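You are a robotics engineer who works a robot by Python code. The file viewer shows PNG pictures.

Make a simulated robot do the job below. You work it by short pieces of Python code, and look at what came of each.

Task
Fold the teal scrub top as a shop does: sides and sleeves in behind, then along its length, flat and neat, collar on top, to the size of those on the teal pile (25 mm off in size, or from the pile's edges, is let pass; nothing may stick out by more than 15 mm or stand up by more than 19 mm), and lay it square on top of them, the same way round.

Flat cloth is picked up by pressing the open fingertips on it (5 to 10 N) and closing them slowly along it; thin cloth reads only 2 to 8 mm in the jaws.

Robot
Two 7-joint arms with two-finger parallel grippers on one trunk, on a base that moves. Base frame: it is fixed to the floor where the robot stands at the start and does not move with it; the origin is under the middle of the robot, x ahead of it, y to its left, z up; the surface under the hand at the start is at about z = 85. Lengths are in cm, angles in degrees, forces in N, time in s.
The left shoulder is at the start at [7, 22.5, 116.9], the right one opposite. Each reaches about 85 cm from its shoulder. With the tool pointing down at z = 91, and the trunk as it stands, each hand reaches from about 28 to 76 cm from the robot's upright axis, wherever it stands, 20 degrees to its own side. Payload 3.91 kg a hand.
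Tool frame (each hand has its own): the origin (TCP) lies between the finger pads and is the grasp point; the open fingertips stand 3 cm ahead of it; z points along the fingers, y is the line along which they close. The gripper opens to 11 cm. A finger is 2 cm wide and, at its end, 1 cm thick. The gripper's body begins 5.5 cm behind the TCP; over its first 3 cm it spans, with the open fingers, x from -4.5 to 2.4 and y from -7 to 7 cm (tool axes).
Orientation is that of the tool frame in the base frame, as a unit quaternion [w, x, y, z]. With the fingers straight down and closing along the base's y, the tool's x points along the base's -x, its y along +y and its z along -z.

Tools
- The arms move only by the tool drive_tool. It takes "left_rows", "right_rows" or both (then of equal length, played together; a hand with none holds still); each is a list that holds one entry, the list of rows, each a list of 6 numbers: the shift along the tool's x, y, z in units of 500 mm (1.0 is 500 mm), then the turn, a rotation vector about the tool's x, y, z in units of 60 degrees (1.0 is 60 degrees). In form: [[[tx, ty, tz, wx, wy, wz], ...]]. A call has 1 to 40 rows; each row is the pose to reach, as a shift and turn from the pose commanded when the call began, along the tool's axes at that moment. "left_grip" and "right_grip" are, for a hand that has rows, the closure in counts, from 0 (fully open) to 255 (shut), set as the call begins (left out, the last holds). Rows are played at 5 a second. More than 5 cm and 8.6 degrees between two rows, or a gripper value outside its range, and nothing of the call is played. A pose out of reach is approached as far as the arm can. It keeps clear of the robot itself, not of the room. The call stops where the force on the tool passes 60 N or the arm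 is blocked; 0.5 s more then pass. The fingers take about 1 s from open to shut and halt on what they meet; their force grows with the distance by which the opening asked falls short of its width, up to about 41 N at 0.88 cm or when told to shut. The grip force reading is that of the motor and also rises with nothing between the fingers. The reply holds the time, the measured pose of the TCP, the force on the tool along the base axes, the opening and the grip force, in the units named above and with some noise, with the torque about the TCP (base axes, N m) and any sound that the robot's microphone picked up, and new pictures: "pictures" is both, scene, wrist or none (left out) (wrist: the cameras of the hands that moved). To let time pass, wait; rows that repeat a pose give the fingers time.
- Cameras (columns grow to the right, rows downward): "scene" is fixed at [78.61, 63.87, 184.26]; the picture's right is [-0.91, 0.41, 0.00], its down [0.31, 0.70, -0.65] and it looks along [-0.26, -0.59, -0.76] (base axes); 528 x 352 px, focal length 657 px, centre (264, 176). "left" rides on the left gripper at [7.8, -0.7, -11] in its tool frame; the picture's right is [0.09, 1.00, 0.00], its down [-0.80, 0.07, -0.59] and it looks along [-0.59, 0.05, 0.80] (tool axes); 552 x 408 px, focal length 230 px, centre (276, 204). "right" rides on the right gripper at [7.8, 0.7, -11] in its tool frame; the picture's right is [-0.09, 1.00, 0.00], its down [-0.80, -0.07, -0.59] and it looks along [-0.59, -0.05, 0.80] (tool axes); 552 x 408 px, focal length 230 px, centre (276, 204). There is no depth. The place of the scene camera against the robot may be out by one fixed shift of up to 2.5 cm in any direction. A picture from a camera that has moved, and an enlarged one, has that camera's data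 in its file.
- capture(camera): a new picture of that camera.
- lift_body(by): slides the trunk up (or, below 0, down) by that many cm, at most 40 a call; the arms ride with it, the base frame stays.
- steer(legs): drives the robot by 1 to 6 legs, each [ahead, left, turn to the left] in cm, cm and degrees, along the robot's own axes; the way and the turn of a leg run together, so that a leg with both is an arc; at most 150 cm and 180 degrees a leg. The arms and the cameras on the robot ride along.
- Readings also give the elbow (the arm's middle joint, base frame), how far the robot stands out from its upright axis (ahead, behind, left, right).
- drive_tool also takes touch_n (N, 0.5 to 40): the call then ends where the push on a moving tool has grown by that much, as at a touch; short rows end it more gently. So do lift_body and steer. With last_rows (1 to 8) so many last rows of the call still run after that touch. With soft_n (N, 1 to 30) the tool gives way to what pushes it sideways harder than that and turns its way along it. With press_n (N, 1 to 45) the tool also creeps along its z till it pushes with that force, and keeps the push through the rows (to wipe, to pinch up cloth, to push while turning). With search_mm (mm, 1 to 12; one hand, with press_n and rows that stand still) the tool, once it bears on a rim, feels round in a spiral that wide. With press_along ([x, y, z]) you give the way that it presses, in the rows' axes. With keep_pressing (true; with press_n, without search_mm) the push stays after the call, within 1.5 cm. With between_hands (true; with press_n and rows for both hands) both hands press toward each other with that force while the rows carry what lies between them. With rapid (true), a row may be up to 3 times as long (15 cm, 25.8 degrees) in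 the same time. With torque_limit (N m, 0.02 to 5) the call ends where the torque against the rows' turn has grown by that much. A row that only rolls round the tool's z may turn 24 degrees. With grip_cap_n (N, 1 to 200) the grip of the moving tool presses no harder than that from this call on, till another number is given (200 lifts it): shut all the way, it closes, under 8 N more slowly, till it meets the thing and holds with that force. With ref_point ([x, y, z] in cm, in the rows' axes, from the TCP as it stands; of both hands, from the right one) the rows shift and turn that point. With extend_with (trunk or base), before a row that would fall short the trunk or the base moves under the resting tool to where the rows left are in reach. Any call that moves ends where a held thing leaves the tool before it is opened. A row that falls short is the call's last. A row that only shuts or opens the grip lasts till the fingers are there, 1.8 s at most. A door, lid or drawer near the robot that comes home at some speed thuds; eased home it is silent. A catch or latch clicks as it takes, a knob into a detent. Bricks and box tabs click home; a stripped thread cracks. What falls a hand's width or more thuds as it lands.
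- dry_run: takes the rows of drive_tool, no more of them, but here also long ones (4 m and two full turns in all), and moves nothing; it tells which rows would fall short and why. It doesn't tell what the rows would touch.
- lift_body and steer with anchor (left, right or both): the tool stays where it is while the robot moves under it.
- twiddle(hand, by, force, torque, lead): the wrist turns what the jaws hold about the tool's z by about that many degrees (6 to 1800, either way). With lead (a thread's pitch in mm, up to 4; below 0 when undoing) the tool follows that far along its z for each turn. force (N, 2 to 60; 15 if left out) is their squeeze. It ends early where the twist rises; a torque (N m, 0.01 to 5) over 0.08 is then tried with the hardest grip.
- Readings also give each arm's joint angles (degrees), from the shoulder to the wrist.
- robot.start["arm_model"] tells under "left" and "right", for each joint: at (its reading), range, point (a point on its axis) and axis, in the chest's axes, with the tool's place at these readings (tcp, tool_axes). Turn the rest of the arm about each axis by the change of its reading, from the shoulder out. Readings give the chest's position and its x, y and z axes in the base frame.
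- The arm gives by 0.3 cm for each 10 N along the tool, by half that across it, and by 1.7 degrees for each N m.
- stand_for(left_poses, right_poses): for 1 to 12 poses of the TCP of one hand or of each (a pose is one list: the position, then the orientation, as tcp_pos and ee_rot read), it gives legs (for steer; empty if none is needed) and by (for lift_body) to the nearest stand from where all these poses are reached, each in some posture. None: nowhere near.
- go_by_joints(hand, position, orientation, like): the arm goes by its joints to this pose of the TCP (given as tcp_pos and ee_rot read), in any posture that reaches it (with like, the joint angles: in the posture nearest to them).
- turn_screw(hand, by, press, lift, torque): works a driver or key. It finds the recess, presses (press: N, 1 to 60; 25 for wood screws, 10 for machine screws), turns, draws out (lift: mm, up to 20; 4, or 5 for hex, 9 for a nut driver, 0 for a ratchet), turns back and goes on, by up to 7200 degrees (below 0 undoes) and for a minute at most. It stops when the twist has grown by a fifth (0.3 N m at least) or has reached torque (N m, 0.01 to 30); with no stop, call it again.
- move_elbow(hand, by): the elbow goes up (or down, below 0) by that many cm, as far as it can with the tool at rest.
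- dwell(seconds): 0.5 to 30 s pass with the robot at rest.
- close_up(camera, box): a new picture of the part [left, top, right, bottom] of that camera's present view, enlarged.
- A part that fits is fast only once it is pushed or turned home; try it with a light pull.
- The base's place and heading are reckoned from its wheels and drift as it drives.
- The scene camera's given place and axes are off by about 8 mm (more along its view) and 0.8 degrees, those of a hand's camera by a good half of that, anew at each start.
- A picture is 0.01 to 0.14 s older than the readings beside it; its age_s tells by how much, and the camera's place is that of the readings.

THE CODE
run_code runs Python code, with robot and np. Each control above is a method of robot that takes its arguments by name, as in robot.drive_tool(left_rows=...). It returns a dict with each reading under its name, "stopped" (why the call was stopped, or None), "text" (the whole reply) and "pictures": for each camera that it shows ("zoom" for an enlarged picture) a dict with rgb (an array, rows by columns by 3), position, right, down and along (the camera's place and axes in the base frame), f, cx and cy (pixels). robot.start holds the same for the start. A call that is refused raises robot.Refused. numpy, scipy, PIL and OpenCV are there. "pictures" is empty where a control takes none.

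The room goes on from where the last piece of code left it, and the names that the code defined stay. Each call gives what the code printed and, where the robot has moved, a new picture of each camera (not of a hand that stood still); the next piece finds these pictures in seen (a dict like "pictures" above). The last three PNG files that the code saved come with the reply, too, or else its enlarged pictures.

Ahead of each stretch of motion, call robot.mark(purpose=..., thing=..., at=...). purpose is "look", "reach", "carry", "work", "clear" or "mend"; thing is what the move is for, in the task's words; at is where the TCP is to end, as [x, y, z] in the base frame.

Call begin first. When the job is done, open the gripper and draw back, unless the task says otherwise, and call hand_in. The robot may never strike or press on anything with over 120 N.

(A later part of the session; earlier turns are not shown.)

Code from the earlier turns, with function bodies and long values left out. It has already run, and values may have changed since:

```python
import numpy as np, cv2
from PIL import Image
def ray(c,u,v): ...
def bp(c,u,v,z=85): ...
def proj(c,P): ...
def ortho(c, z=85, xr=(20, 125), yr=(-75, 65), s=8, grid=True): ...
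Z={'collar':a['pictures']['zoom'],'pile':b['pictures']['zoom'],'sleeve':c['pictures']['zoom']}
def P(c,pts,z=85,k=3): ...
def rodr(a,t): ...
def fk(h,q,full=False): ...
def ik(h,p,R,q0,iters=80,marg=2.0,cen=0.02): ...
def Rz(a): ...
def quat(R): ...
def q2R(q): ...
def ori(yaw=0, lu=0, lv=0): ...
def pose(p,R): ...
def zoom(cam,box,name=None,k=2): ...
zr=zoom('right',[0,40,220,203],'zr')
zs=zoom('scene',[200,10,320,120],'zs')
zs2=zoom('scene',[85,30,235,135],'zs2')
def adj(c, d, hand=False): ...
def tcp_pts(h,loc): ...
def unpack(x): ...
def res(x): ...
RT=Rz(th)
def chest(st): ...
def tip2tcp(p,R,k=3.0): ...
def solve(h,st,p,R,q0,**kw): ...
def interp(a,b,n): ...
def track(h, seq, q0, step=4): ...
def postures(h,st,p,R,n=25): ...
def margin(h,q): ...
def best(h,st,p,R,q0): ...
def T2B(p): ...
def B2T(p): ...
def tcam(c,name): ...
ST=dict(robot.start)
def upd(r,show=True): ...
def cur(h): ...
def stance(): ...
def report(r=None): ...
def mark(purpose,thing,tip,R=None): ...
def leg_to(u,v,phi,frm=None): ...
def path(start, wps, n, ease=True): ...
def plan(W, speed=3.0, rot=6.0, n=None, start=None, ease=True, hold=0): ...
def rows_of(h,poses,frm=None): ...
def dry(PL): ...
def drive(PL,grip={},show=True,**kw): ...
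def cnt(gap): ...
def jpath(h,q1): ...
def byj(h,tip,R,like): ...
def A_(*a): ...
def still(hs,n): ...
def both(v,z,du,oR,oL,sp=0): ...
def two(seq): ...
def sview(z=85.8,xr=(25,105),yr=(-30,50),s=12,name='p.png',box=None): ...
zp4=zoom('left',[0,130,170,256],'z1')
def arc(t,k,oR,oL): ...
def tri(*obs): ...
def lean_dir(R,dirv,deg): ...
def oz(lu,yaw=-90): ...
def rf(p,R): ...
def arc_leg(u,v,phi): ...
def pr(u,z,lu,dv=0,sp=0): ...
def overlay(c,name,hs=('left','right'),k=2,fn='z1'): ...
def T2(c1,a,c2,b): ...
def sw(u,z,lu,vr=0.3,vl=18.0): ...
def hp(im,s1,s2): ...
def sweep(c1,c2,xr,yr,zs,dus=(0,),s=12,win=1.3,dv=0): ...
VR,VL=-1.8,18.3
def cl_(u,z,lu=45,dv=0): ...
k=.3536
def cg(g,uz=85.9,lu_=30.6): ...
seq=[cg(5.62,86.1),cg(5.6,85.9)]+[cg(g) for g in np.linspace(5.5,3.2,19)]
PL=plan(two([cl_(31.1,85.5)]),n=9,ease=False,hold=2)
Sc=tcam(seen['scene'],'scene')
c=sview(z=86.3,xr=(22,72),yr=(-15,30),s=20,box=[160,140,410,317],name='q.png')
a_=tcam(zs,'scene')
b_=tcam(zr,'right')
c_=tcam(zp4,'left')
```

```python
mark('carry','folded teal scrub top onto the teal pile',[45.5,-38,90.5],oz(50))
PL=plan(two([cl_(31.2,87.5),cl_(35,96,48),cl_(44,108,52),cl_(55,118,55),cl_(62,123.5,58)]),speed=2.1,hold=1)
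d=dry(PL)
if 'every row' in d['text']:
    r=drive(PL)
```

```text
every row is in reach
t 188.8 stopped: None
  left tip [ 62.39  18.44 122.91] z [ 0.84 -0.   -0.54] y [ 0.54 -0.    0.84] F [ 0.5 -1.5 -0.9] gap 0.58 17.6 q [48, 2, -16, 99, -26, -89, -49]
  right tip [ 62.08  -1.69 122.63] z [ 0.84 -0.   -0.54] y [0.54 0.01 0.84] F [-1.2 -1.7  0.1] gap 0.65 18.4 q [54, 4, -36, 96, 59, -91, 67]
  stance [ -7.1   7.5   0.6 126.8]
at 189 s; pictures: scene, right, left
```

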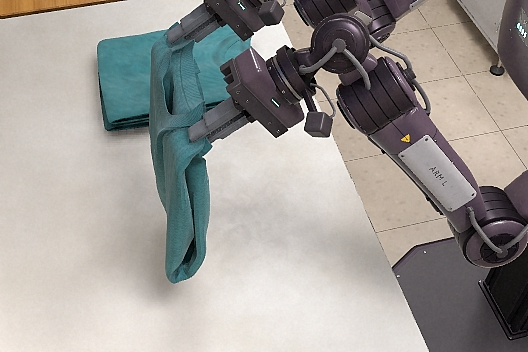

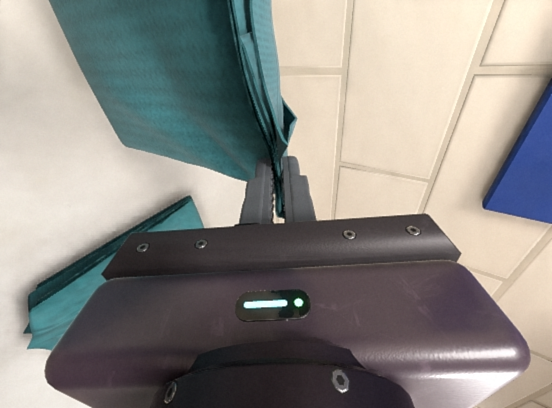

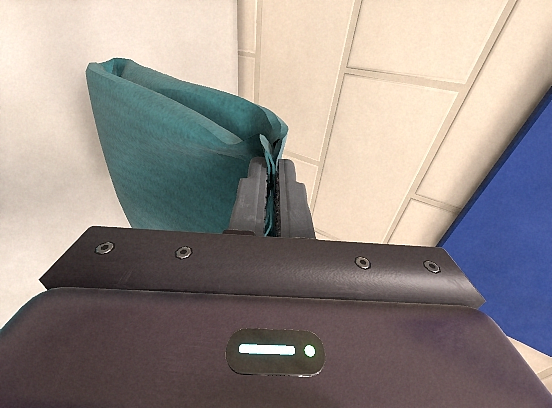

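```python
V9={k:seen[k] for k in seen}
zr9=zoom('right',[15,180,225,360],'z1')
Sc,Lc,Rc=[tcam(seen[k_],k_) for k_ in ('scene','left','right')]
pb=tri((Sc,176,282),(Lc,100,62)); print('bottom L',pb)
print('pile far-left top',tri((Rc,193,196),(tcam(zs2,'scene'),190/2,620/2)),'neck',tri((Rc,27,347),(a_,585/2,425/2)))
if pb[0][2]>91:
    r=upd(robot.steer(legs=[leg_to(-5,-38.5,0.3)]))
```

```text
bottom L (array([68.16, 20.73, 94.14]), np.float64(0.62))
pile far-left top (array([ 75.33, -22.42,  89.41]), np.float64(0.3)) neck (array([ 40.75, -28.42,  88.94]), np.float64(0.08))
t 192.8 stopped: None
  left tip [ 64.4  -28.65 122.98] z [ 0.84 -0.02 -0.54] y [ 0.54 -0.01  0.84] F [-1.6 -0.4 -0.4] gap 0.58 17.7 q [48, 2, -16, 99, -26, -89, -49]
  right tip [ 63.83 -48.76 122.69] z [ 0.84 -0.01 -0.54] y [ 0.54 -0.    0.84] F [ 1.  -1.2 -0.1] gap 0.65 18.5 q [54, 4, -36, 96, 59, -91, 67]
  stance [ -5.1 -38.5  -0.2 126.8]
at 193 s; pictures: scene, right, left, z1.png
```

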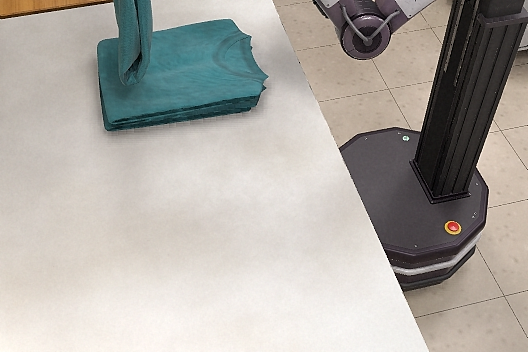

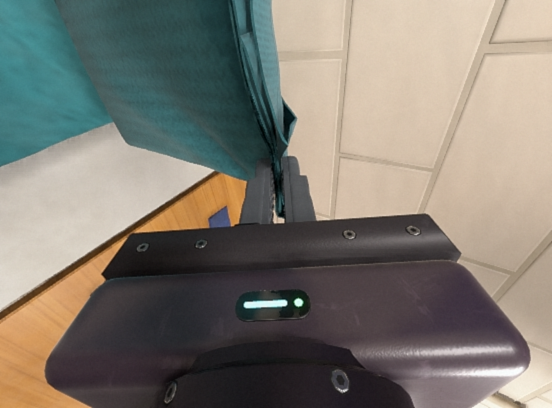

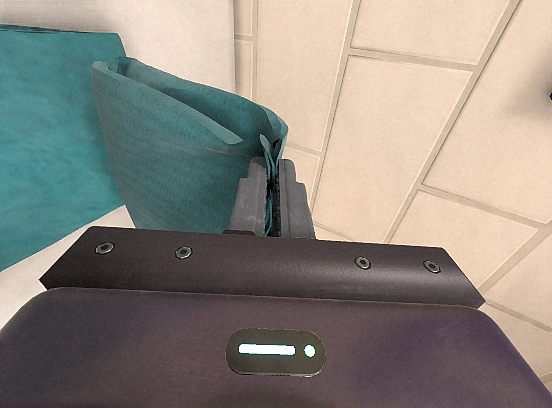

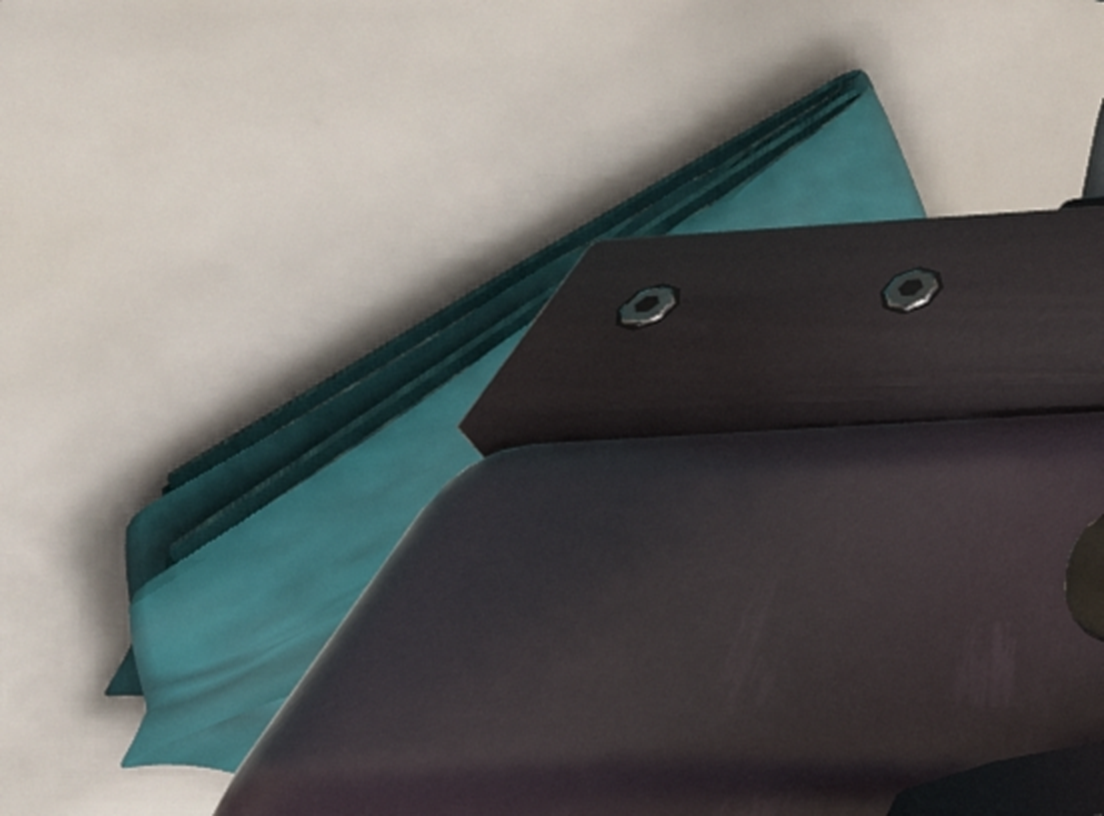

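```python
V10={k:seen[k] for k in seen}
zl10=zoom('left',[0,0,200,148],'z1'); zr10=zoom('right',[0,60,200,208])
a=ortho(tcam(seen['left'],'left'),z=88.7,xr=(45,85),yr=(-60,-15),s=14)
b=ortho(tcam(seen['right'],'right'),z=88.7,xr=(45,85),yr=(-60,-15),s=14)
zs10=zoom('scene',[85,5,285,138])
c=ortho(tcam(zs10,'scene'),z=88.7,xr=(35,85),yr=(-60,-15),s=14)
d_=ortho(tcam(Z['pile'],'scene'),z=88.7,xr=(35,85),yr=(-60,-15),s=14)
Image.fromarray(np.vstack([np.hstack([a,b]),np.hstack([c,d_])])).save('p.png')
Sc,Lc,Rc=[tcam(seen[k_],k_) for k_ in ('scene','left','right')]
print(Lc['position'].round(1),Rc['position'].round(1))
print('bottom L',tri((Sc,127,85),(Lc,103,62)),'wall',bp(Lc,235,10,85).round(1),bp(Lc,235,85,85).round(1))
```

```text
[ 52.9 -21.  129.8] [ 52.  -40.7 130.9]
bottom L (array([ 70.11, -26.28,  94.97]), np.float64(0.52)) wall [106.1 -18.6  85. ] [105.5 -34.1  85. ]
at 193 s; pictures: z1.png, p.png
```

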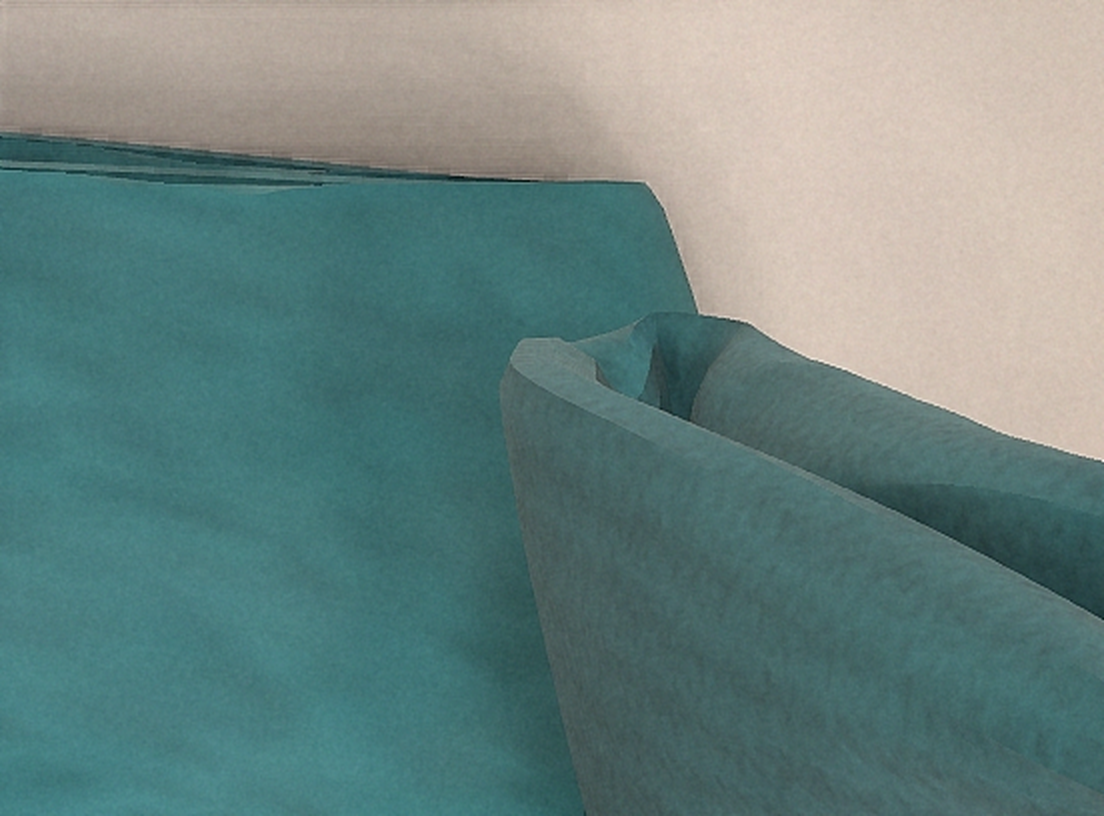

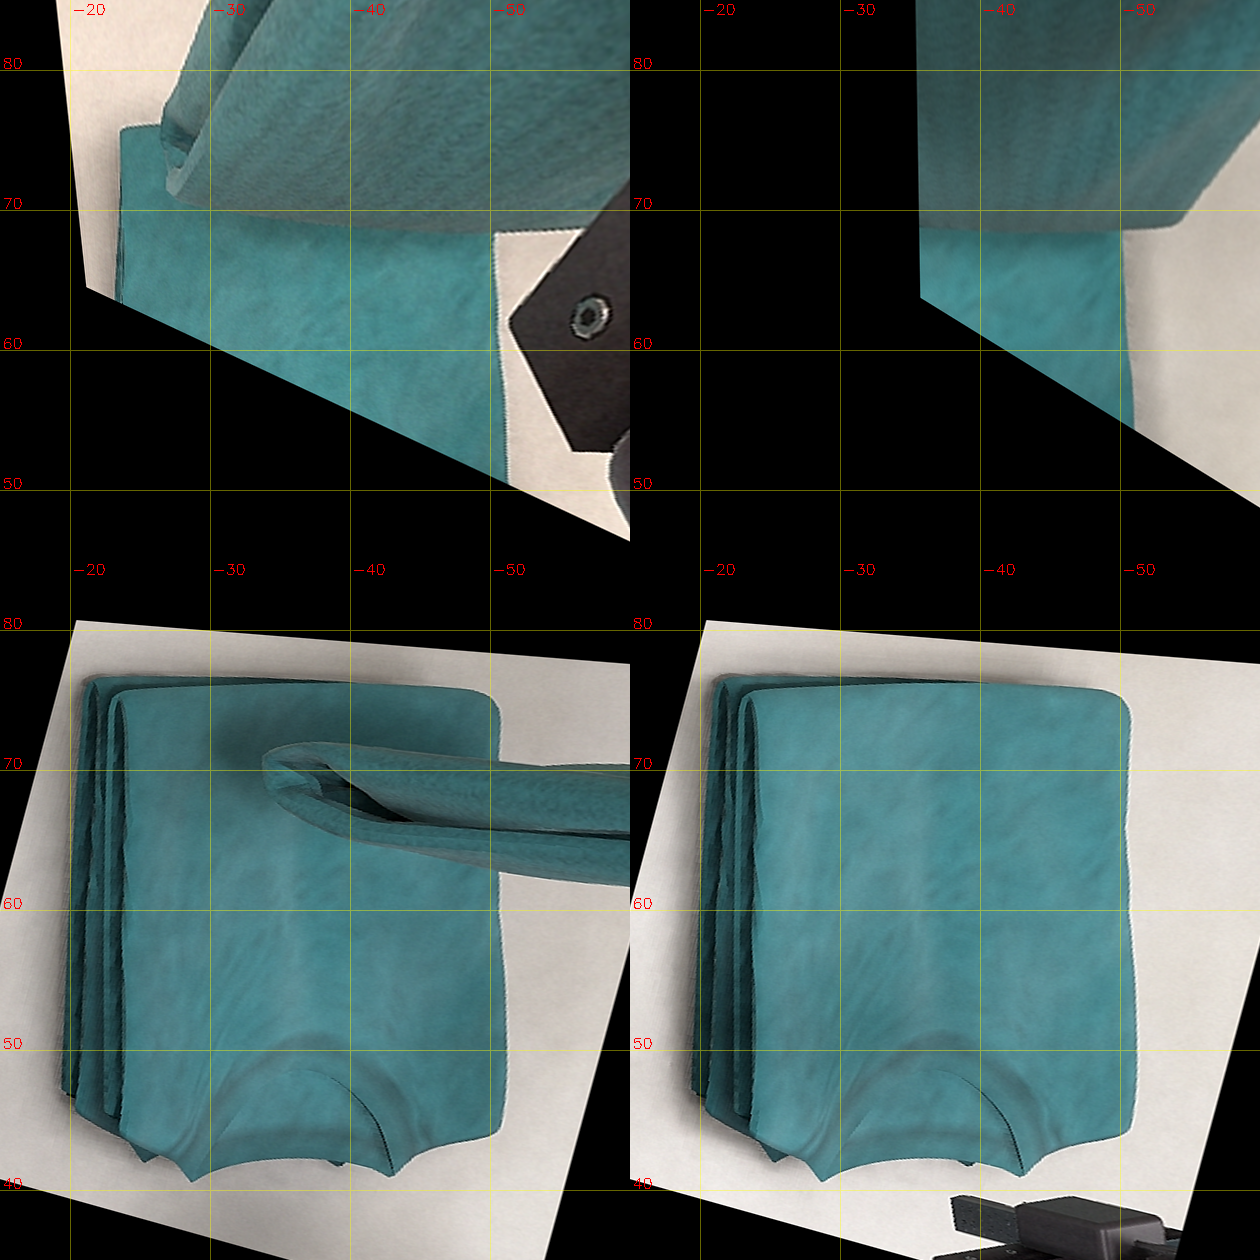

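```python
DV=-37.15-(VR+VL)/2
def pl_(u,z,lu,dv=0): return cl_(u,z,lu,DV+dv)
PL=plan(two([pl_(70,122.5,58),pl_(73,119.5,57),pl_(71.8,117,56),pl_(67,113.8,55),pl_(58.5,106.5,54)]),speed=1.6,hold=1)
d=dry(plan(two([pl_(70,122.5,58),pl_(73,119.5,57),pl_(67,113.8,55),pl_(58.5,106.5,54),pl_(50.8,98.5,54),pl_(45.4,90.3,55),pl_(40,93,55)]),speed=2.5))
if 'every row' in d['text']:
    r=drive(PL); z1=zoom('scene',[85,0,305,146],'z1')
```

```text
every row is in reach
t 198.6 stopped: None
  left tip [ 58.52 -27.19 106.52] z [ 0.81  0.   -0.58] y [ 0.58 -0.    0.81] F [-0.9 -1.  -0.3] gap 0.56 17.0 q [27, 21, -28, 112, -18, -78, -38]
  right tip [ 58.44 -47.31 106.37] z [ 0.81  0.   -0.59] y [0.59 0.   0.81] F [ 0.2 -1.3  0.5] gap 0.65 18.6 q [26, 1, -36, 106, 62, -73, 62]
  stance [ -5.1 -38.5  -0.3 126.8]
at 199 s; pictures: scene, right, left, z1.png
```

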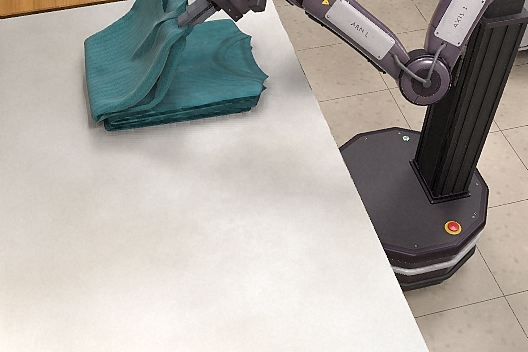

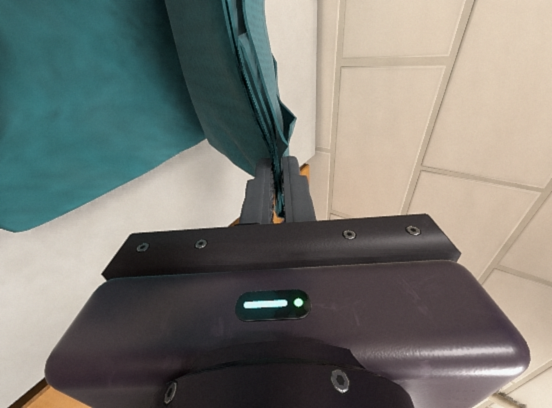

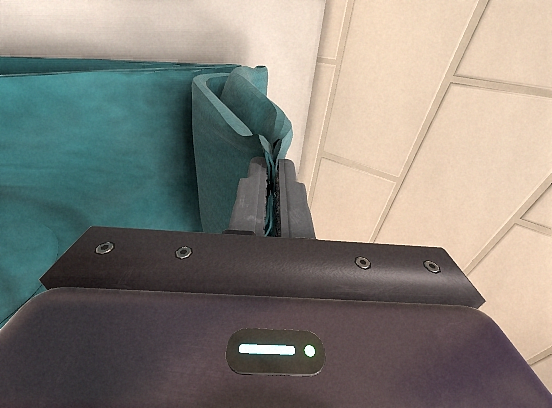

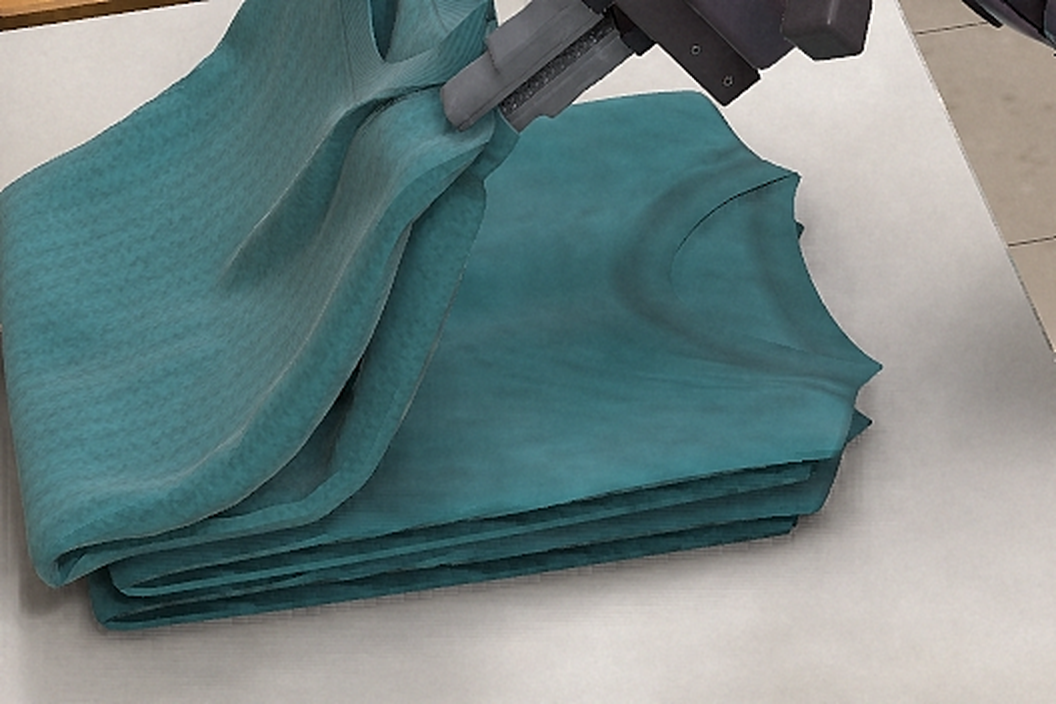

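```python
PL=plan(two([pl_(51,98.5,54),pl_(47.6,93.5,55),pl_(46.3,91.3,55)]),speed=1.5,hold=1)
r=drive(PL); z1=zoom('scene',[85,0,305,146],'z1')
c=ortho(tcam(z1,'scene'),z=90,xr=(35,85),yr=(-60,-15),s=14)
a=ortho(tcam(robot.capture(camera='left')['pictures']['left'],'left'),z=90,xr=(35,85),yr=(-60,-15),s=14)
Image.fromarray(np.hstack([c,a])).save('p.png')
```

```text
t 203.1 stopped: None
  left tip [ 46.22 -27.14  91.4 ] z [ 0.81 -0.01 -0.58] y [0.58 0.   0.81] F [-0.4 -0.7  0.8] gap 0.56 17.7 q [44, 50, -91, 121, 33, -67, -30]
  right tip [ 46.22 -47.21  91.25] z [ 0.82  0.   -0.58] y [ 0.58 -0.    0.82] F [ 1.8 -0.3  1.1] gap 0.65 18.2 q [-6, 10, -41, 116, 50, -48, 79]
  stance [ -5.1 -38.5  -0.3 126.8]
at 203 s; pictures: scene, right, left, z1.png, p.png
```

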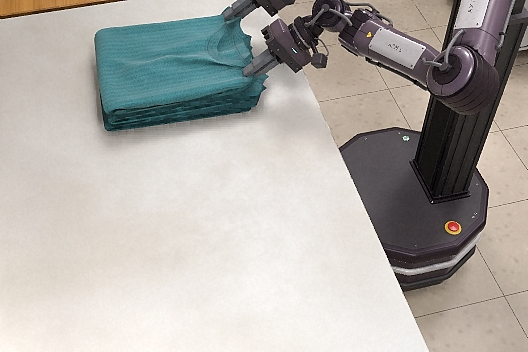

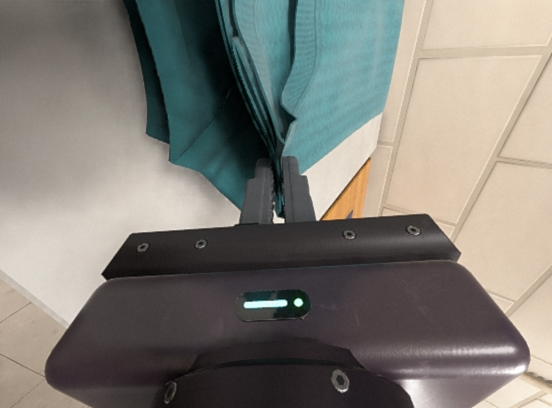

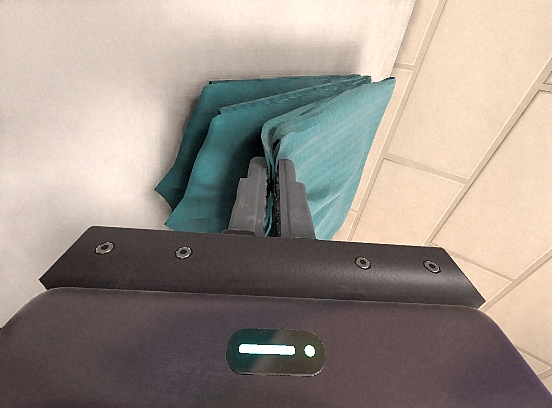

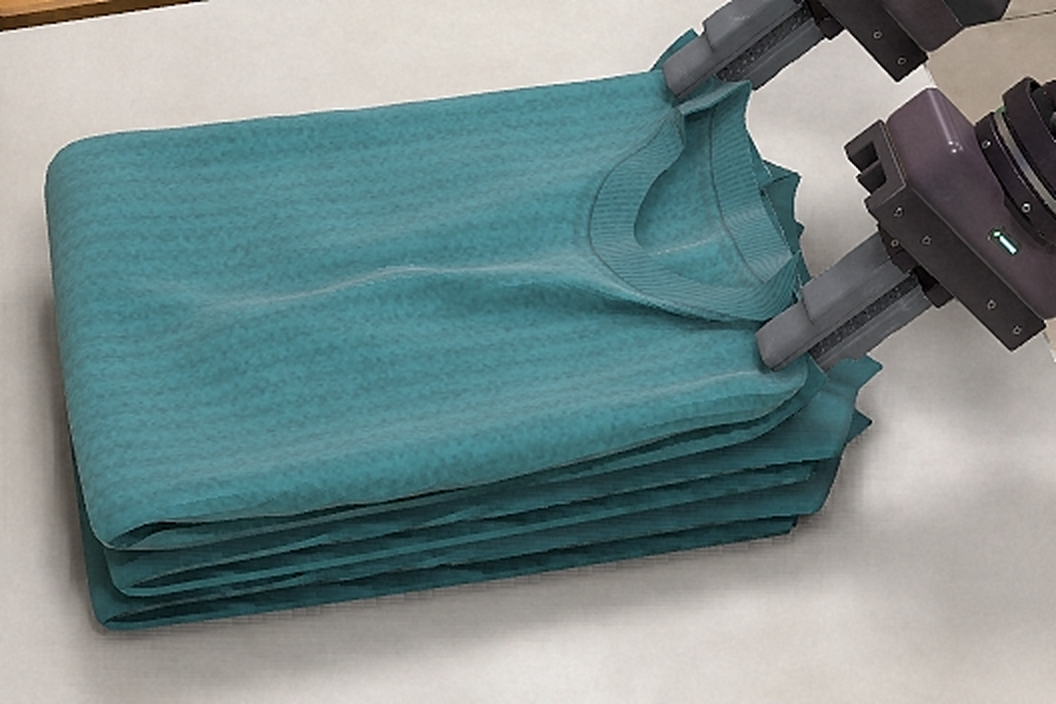

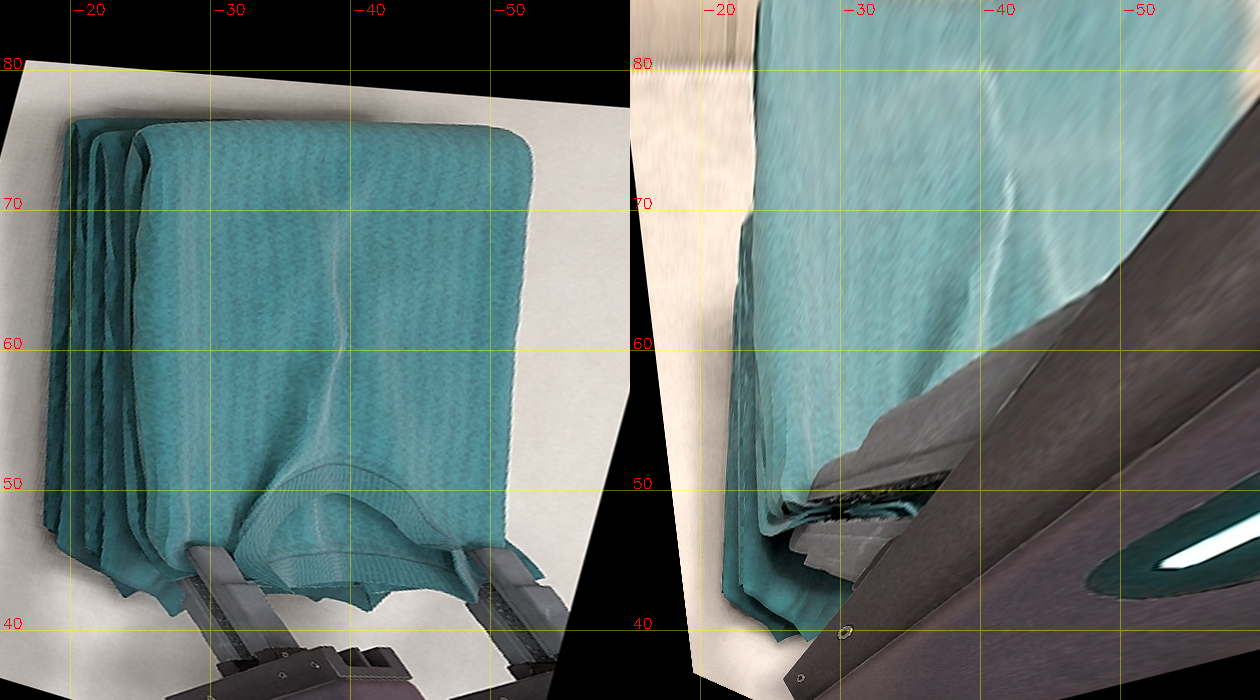

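```python
V11={k:seen[k] for k in seen}
zl11=zoom('left',[240,55,440,240],'z1'); zr11=zoom('right',[200,0,440,178],'z2'); zs11=zoom('scene',[90,10,270,130],'z3')
print(tcam(zl11,'left')['position'].round(1),tcam(zr11,'right')['position'].round(1))
```

```text
[ 35.  -19.4  98.9] [ 34.6 -39.2 100.2]
at 203 s; pictures: z1.png, z2.png, z3.png
```

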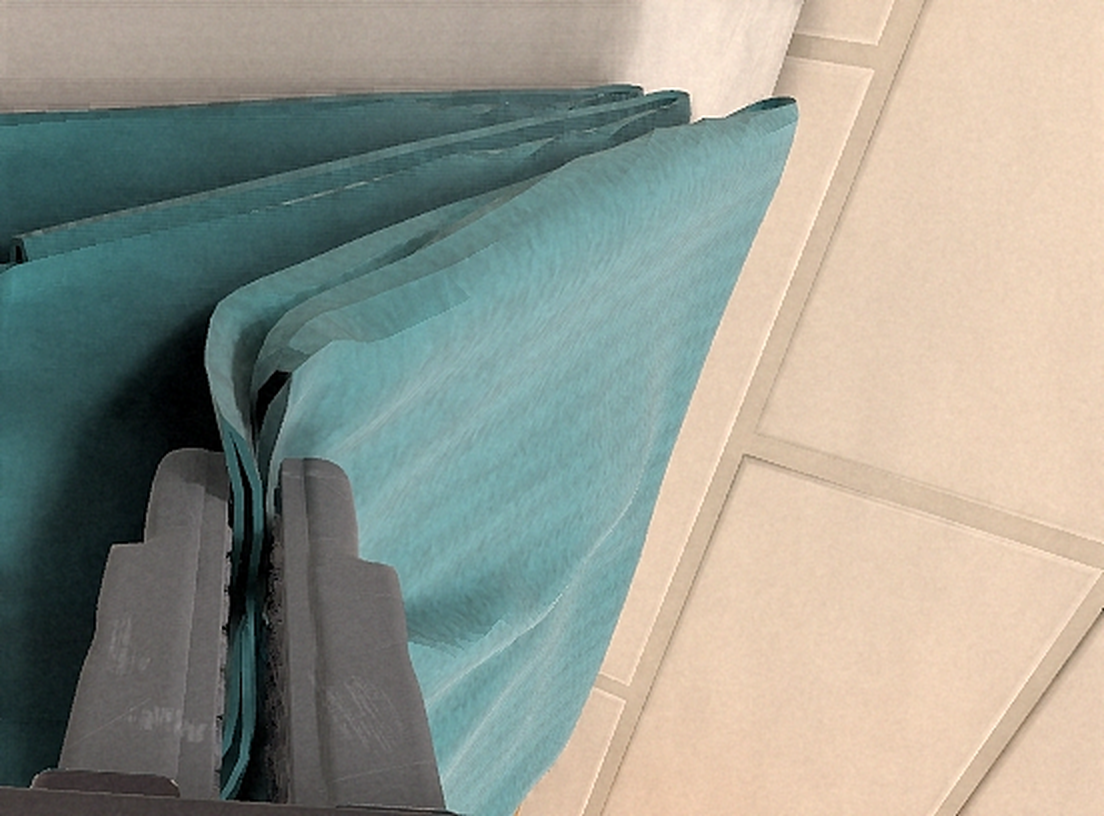

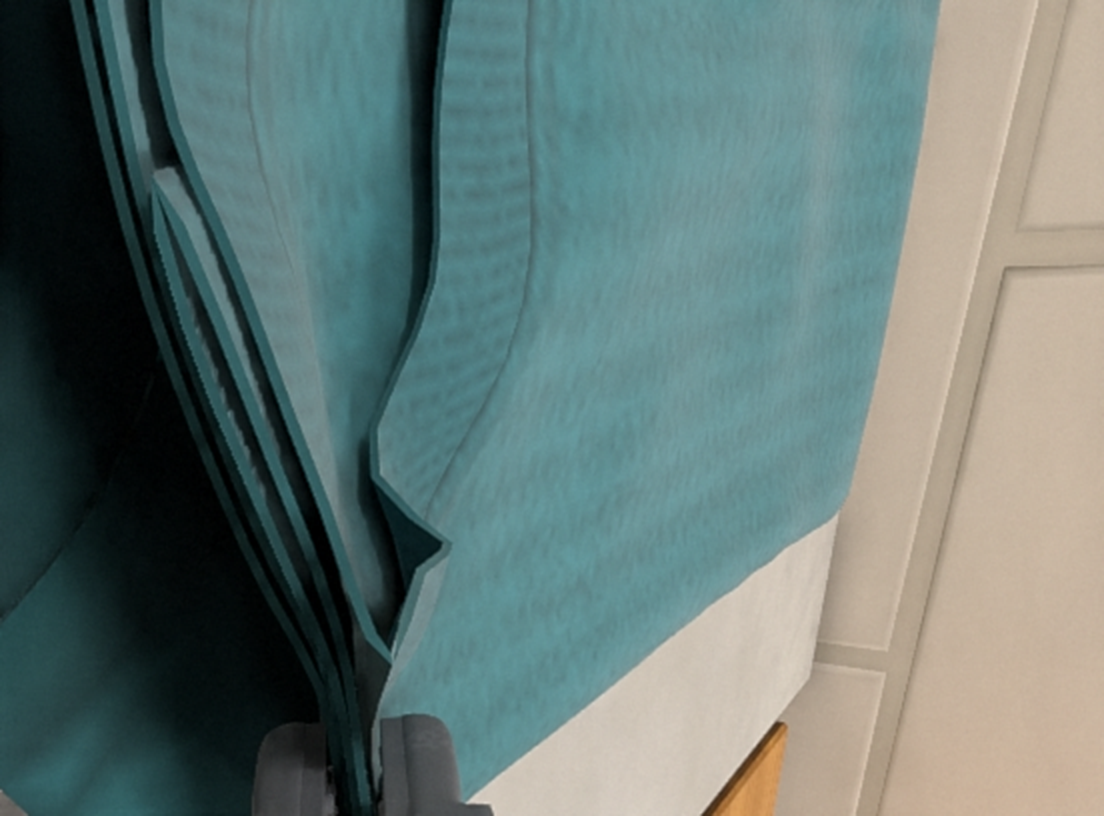

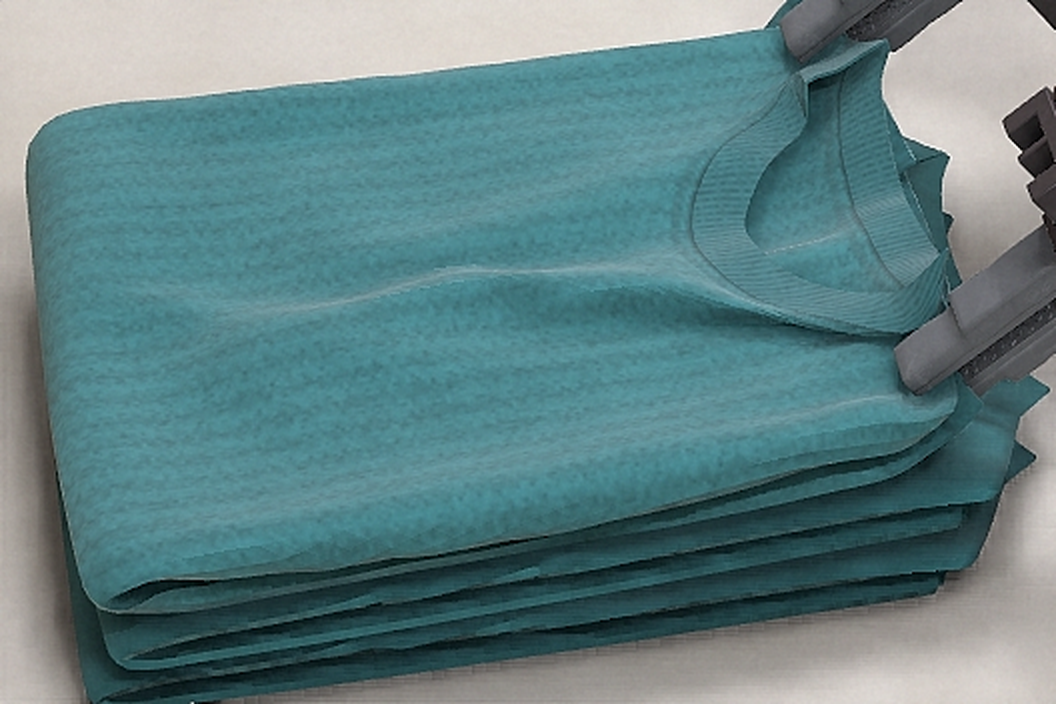

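```python
cs,cl,cr=tcam(zs11,'scene'),tcam(zl11,'left'),tcam(zr11,'right')
print('mine far-left',T2(cs,(108,608),cl,(795,103)))
print('pile2 far-left',T2(cs,(126,662),cl,(686,98)))
print('pile1 far-left',T2(cs,(100,702),cl,(640,90)))
print('mine far-right',T2(cs,(45,122),cr,(845,503)))
print('pile hem corner',T2(cs,(960,522),cl,(20,240)))
print('mine right edge',[bp(cr,u/2,v/2,90.6).round(1) for u,v in ((835,520),(680,630),(480,790))],[bp(cs,u/2,v/2,90.6).round(1) for u,v in ((100,104),(400,76),(760,29))])
print('ridge',T2(cs,(470,269),cl,(560,598)),T2(cs,(330,303),cl,(640,495)))
```

```text
mine far-left (array([ 75.28, -23.23,  91.65]), np.float64(0.13))
pile2 far-left (array([ 75.2 , -23.72,  88.33]), np.float64(0.01))
pile1 far-left (array([ 76.44, -23.9 ,  86.39]), np.float64(0.07))
mine far-right (array([ 74.91, -50.4 ,  91.4 ]), np.float64(0.15))
pile hem corner (array([ 45.28, -23.62,  87.78]), np.float64(0.01))
mine right edge [array([ 76.9, -51.5,  90.6]), array([ 61.8, -50.2,  90.6]), array([ 51.1, -49.8,  90.6])] [array([ 72.8, -52.3,  90.6]), array([ 61.2, -51. ,  90.6]), array([ 46.8, -50.3,  90.6])]
ridge (array([ 60.66, -35.16,  93.06]), np.float64(0.36)) (array([ 65.87, -33.87,  93.4 ]), np.float64(0.56))
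at 203 s; pictures: none, as the robot has not moved
```

```python
r=drive(plan(two([pl_(45.6,90.3,55)]),n=3,hold=1),show=False)
mark('clear','folded teal scrub top on the pile',[34,-37,100],oz(45))
r=drive(plan(two([pl_(45.8,90.75,55)]),n=3,hold=1),grip={'left':cnt(2.1),'right':cnt(2.1)},grip_cap_n=200)
PL=plan(two([pl_(42.5,90.8,55),pl_(39,91.5,55),pl_(36,99,48)]),speed=1.5)
d=dry(PL); r=drive(PL)
zs12=zoom('scene',[90,5,280,132],'z3')
Image.fromarray(ortho(tcam(zs12,'scene'),z=91,xr=(35,85),yr=(-60,-15),s=18)).save('p.png')
```

```text
t 205.4 stopped: None
  left tip [ 45.75 -27.1   90.8 ] z [ 0.82  0.   -0.58] y [0.58 0.   0.82] F [ 0.5 -1.6  0.5] gap 2.07 0.0 q [46, 49, -97, 120, 39, -68, -32]
  right tip [ 45.75 -47.25  90.6 ] z [ 0.82  0.   -0.58] y [0.58 0.   0.82] F [-0.5 -0.4  0.5] gap 2.16 0.0 q [-8, 10, -41, 116, 49, -47, 80]
  stance [ -5.1 -38.5  -0.3 126.8]
every row is in reach
t 212.2 stopped: None
  left tip [ 36.01 -27.16  99.01] z [ 0.74 -0.   -0.67] y [ 0.67 -0.    0.74] F [-0.1 -0.7  1.6] gap 2.07 0.0 q [6, 40, -34, 144, -54, -88, 14]
  right tip [ 36.08 -47.15  98.91] z [ 0.75 -0.   -0.67] y [0.67 0.   0.75] F [ 0.5 -1.3  0. ] gap 2.16 0.2 q [82, 35, -131, 140, 66, -96, 147]
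  stance [ -5.1 -38.5  -0.2 126.8]
at 212 s; pictures: scene, right, left, z3.png, p.png
```

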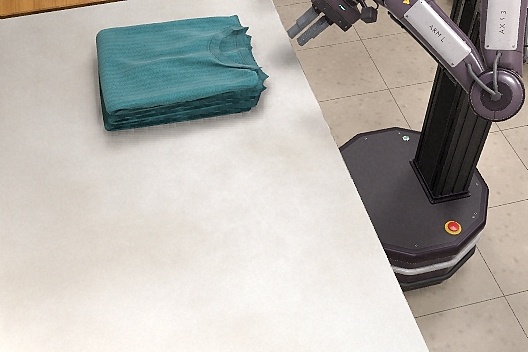

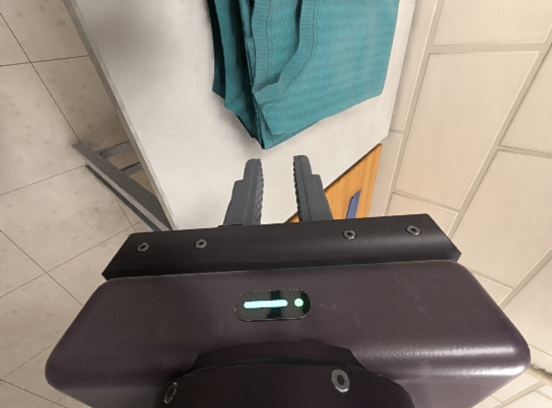

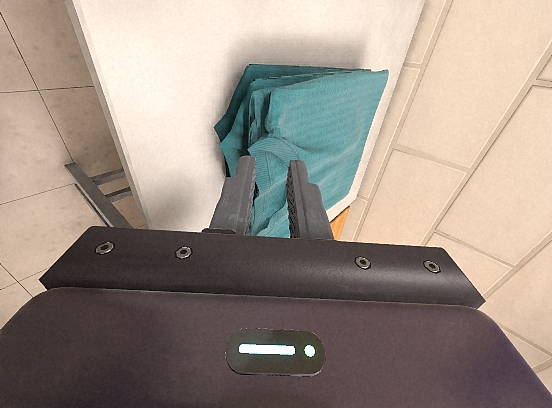

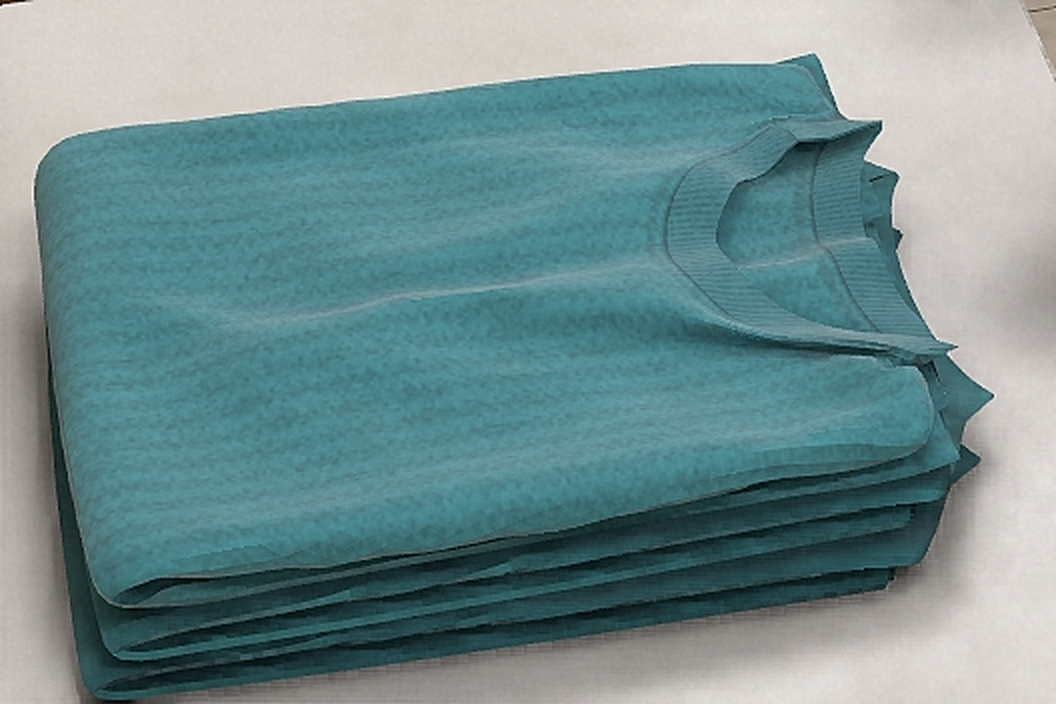

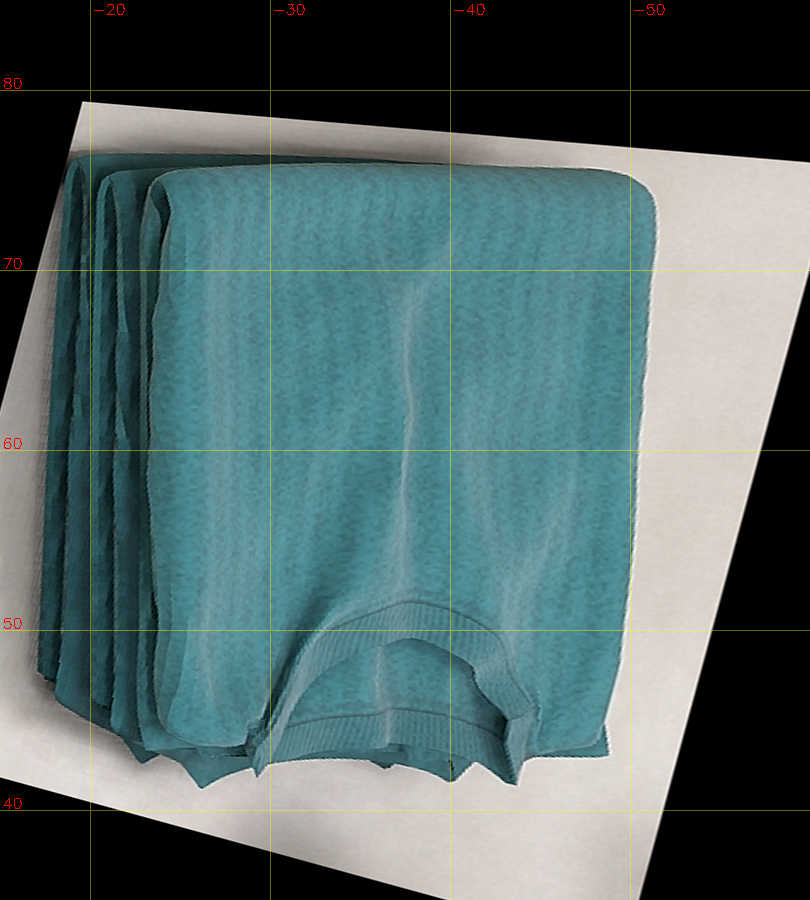

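```python
V12={k:seen[k] for k in seen}
def tiles(cam,boxes): return [tcam(zoom(cam,b),cam) for b in boxes]
TS=tiles('scene',[[92,20,188,84],[92,62,188,126],[172,8,272,74],[172,55,272,121]])
TL=tiles('left',[[285,65,395,146],[275,135,385,216],[240,70,340,144],[235,125,335,199]])
def mosaic(T,z,xr,yr,s):
    xs=np.arange(xr[1],xr[0],-1/s); ys=np.arange(yr[1],yr[0],-1/s); X,Y=np.meshgrid(xs,ys,indexing='ij')
    Pp=np.stack([X,Y,np.full_like(X,1)*z],-1); acc=np.zeros(X.shape,np.float32); w=np.zeros(X.shape,np.float32); G=lambda x,sx,sy:cv2.GaussianBlur(x,(0,0),sigmaX=sx,sigmaY=sy)
    for c in T:
        if 'lg' not in c: c['lg']=np.log(cv2.GaussianBlur(c['rgb'][...,1:].astype(np.float32).mean(2),(0,0),1.0)+8)
        uv=proj(c,Pp).astype(np.float32); H,W_=c['lg'].shape
        g=cv2.remap(c['lg'],uv[...,0]-.5,uv[...,1]-.5,cv2.INTER_LINEAR,borderMode=cv2.BORDER_REPLICATE)
        g=G(g,.06*s,.1*s); g=np.clip(g-G(g,.01,.45*s),-.03,.03)
        m=((uv[...,0]>4)&(uv[...,0]<W_-4)&(uv[...,1]>4)&(uv[...,1]<H-4)).astype(np.float32)
        acc+=g*m; w+=m
    return acc/np.maximum(w,1)
def volume(T1,T2_,xr,yr,zs,dus,s=12,win=(0.6,1.2)):
    G=lambda x:cv2.GaussianBlur(x,(0,0),sigmaX=win[0]*s,sigmaY=win[1]*s); vol=[]
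    for z in zs:
        a=mosaic(T1,z,xr,yr,s); b0=mosaic(T2_,z,xr,yr,s); Ga=G(a*a); row=[]
        for du in dus:
            b=np.roll(b0,int(round(du*s)),0); row.append((G(a*b)/np.sqrt(Ga*G(b*b)+1e-12))[::3,::3])
        vol.append(row)
    return np.array(vol,np.float32)
xr,yr=(41,77),(-52,-22); zs_=np.arange(89,94.6,.06); dus=np.arange(-12,13,2)/12
vol=volume(TS,TL,xr,yr,zs_,dus); m=vol.max((0,1)); print(np.round(vol.max(0).mean((1,2)),3))
for u in range(74,42,-3):
    s_=''
    for v in np.arange(-24,-51,-2.5):
        mm=vol[:,:,int((xr[1]-u)*4),int((yr[1]-v)*4)]; i,j=np.unravel_index(mm.argmax(),mm.shape)
        s_+=f'  {zs_[i]:.1f}/{dus[j]:+.1f}' if mm.max()>.42 else '      .    '
    print(u,s_)
z1=zoom('left',[200,50,400,240],'z1'); z2=zoom('right',[195,0,415,163],'z2'); zl12,zr12=z1,z2
```

```text
[0.287 0.29  0.295 0.298 0.301 0.3   0.293 0.289 0.285 0.282 0.279 0.279 0.277]
74       .      93.9/-1.0  93.6/-0.2  93.5/+0.3  93.6/+0.2  93.4/+1.0  94.1/-0.7  93.6/+1.0  93.7/+1.0  92.1/-0.8  92.2/-1.0
71       .          .          .          .          .          .          .          .          .          .          .    
68       .          .          .          .          .          .          .          .      91.6/+1.0  91.9/+0.3      .    
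65       .          .      92.1/-0.7      .      92.9/-1.0      .          .          .      91.6/+1.0      .          .    
62   92.5/-0.5      .      92.1/-0.7      .          .          .          .          .          .          .          .    
59       .          .          .          .          .      92.2/-1.0  92.0/+0.3      .          .          .          .    
56       .          .          .          .      92.8/-0.5      .          .          .          .          .          .    
53       .          .          .          .      92.8/-1.0      .          .          .          .          .          .    
50       .          .      91.0/+0.2  91.3/+1.0  93.5/+0.0  89.2/-0.2      .          .          .          .          .    
47       .          .          .      91.5/-1.0      .      90.6/+0.8  92.3/-1.0      .          .          .          .    
44       .      90.7/+1.0  89.0/+0.3  94.6/+0.5  94.4/+1.0  90.6/+0.7      .          .          .          .          .
at 212 s; pictures: z1.png, z2.png
```

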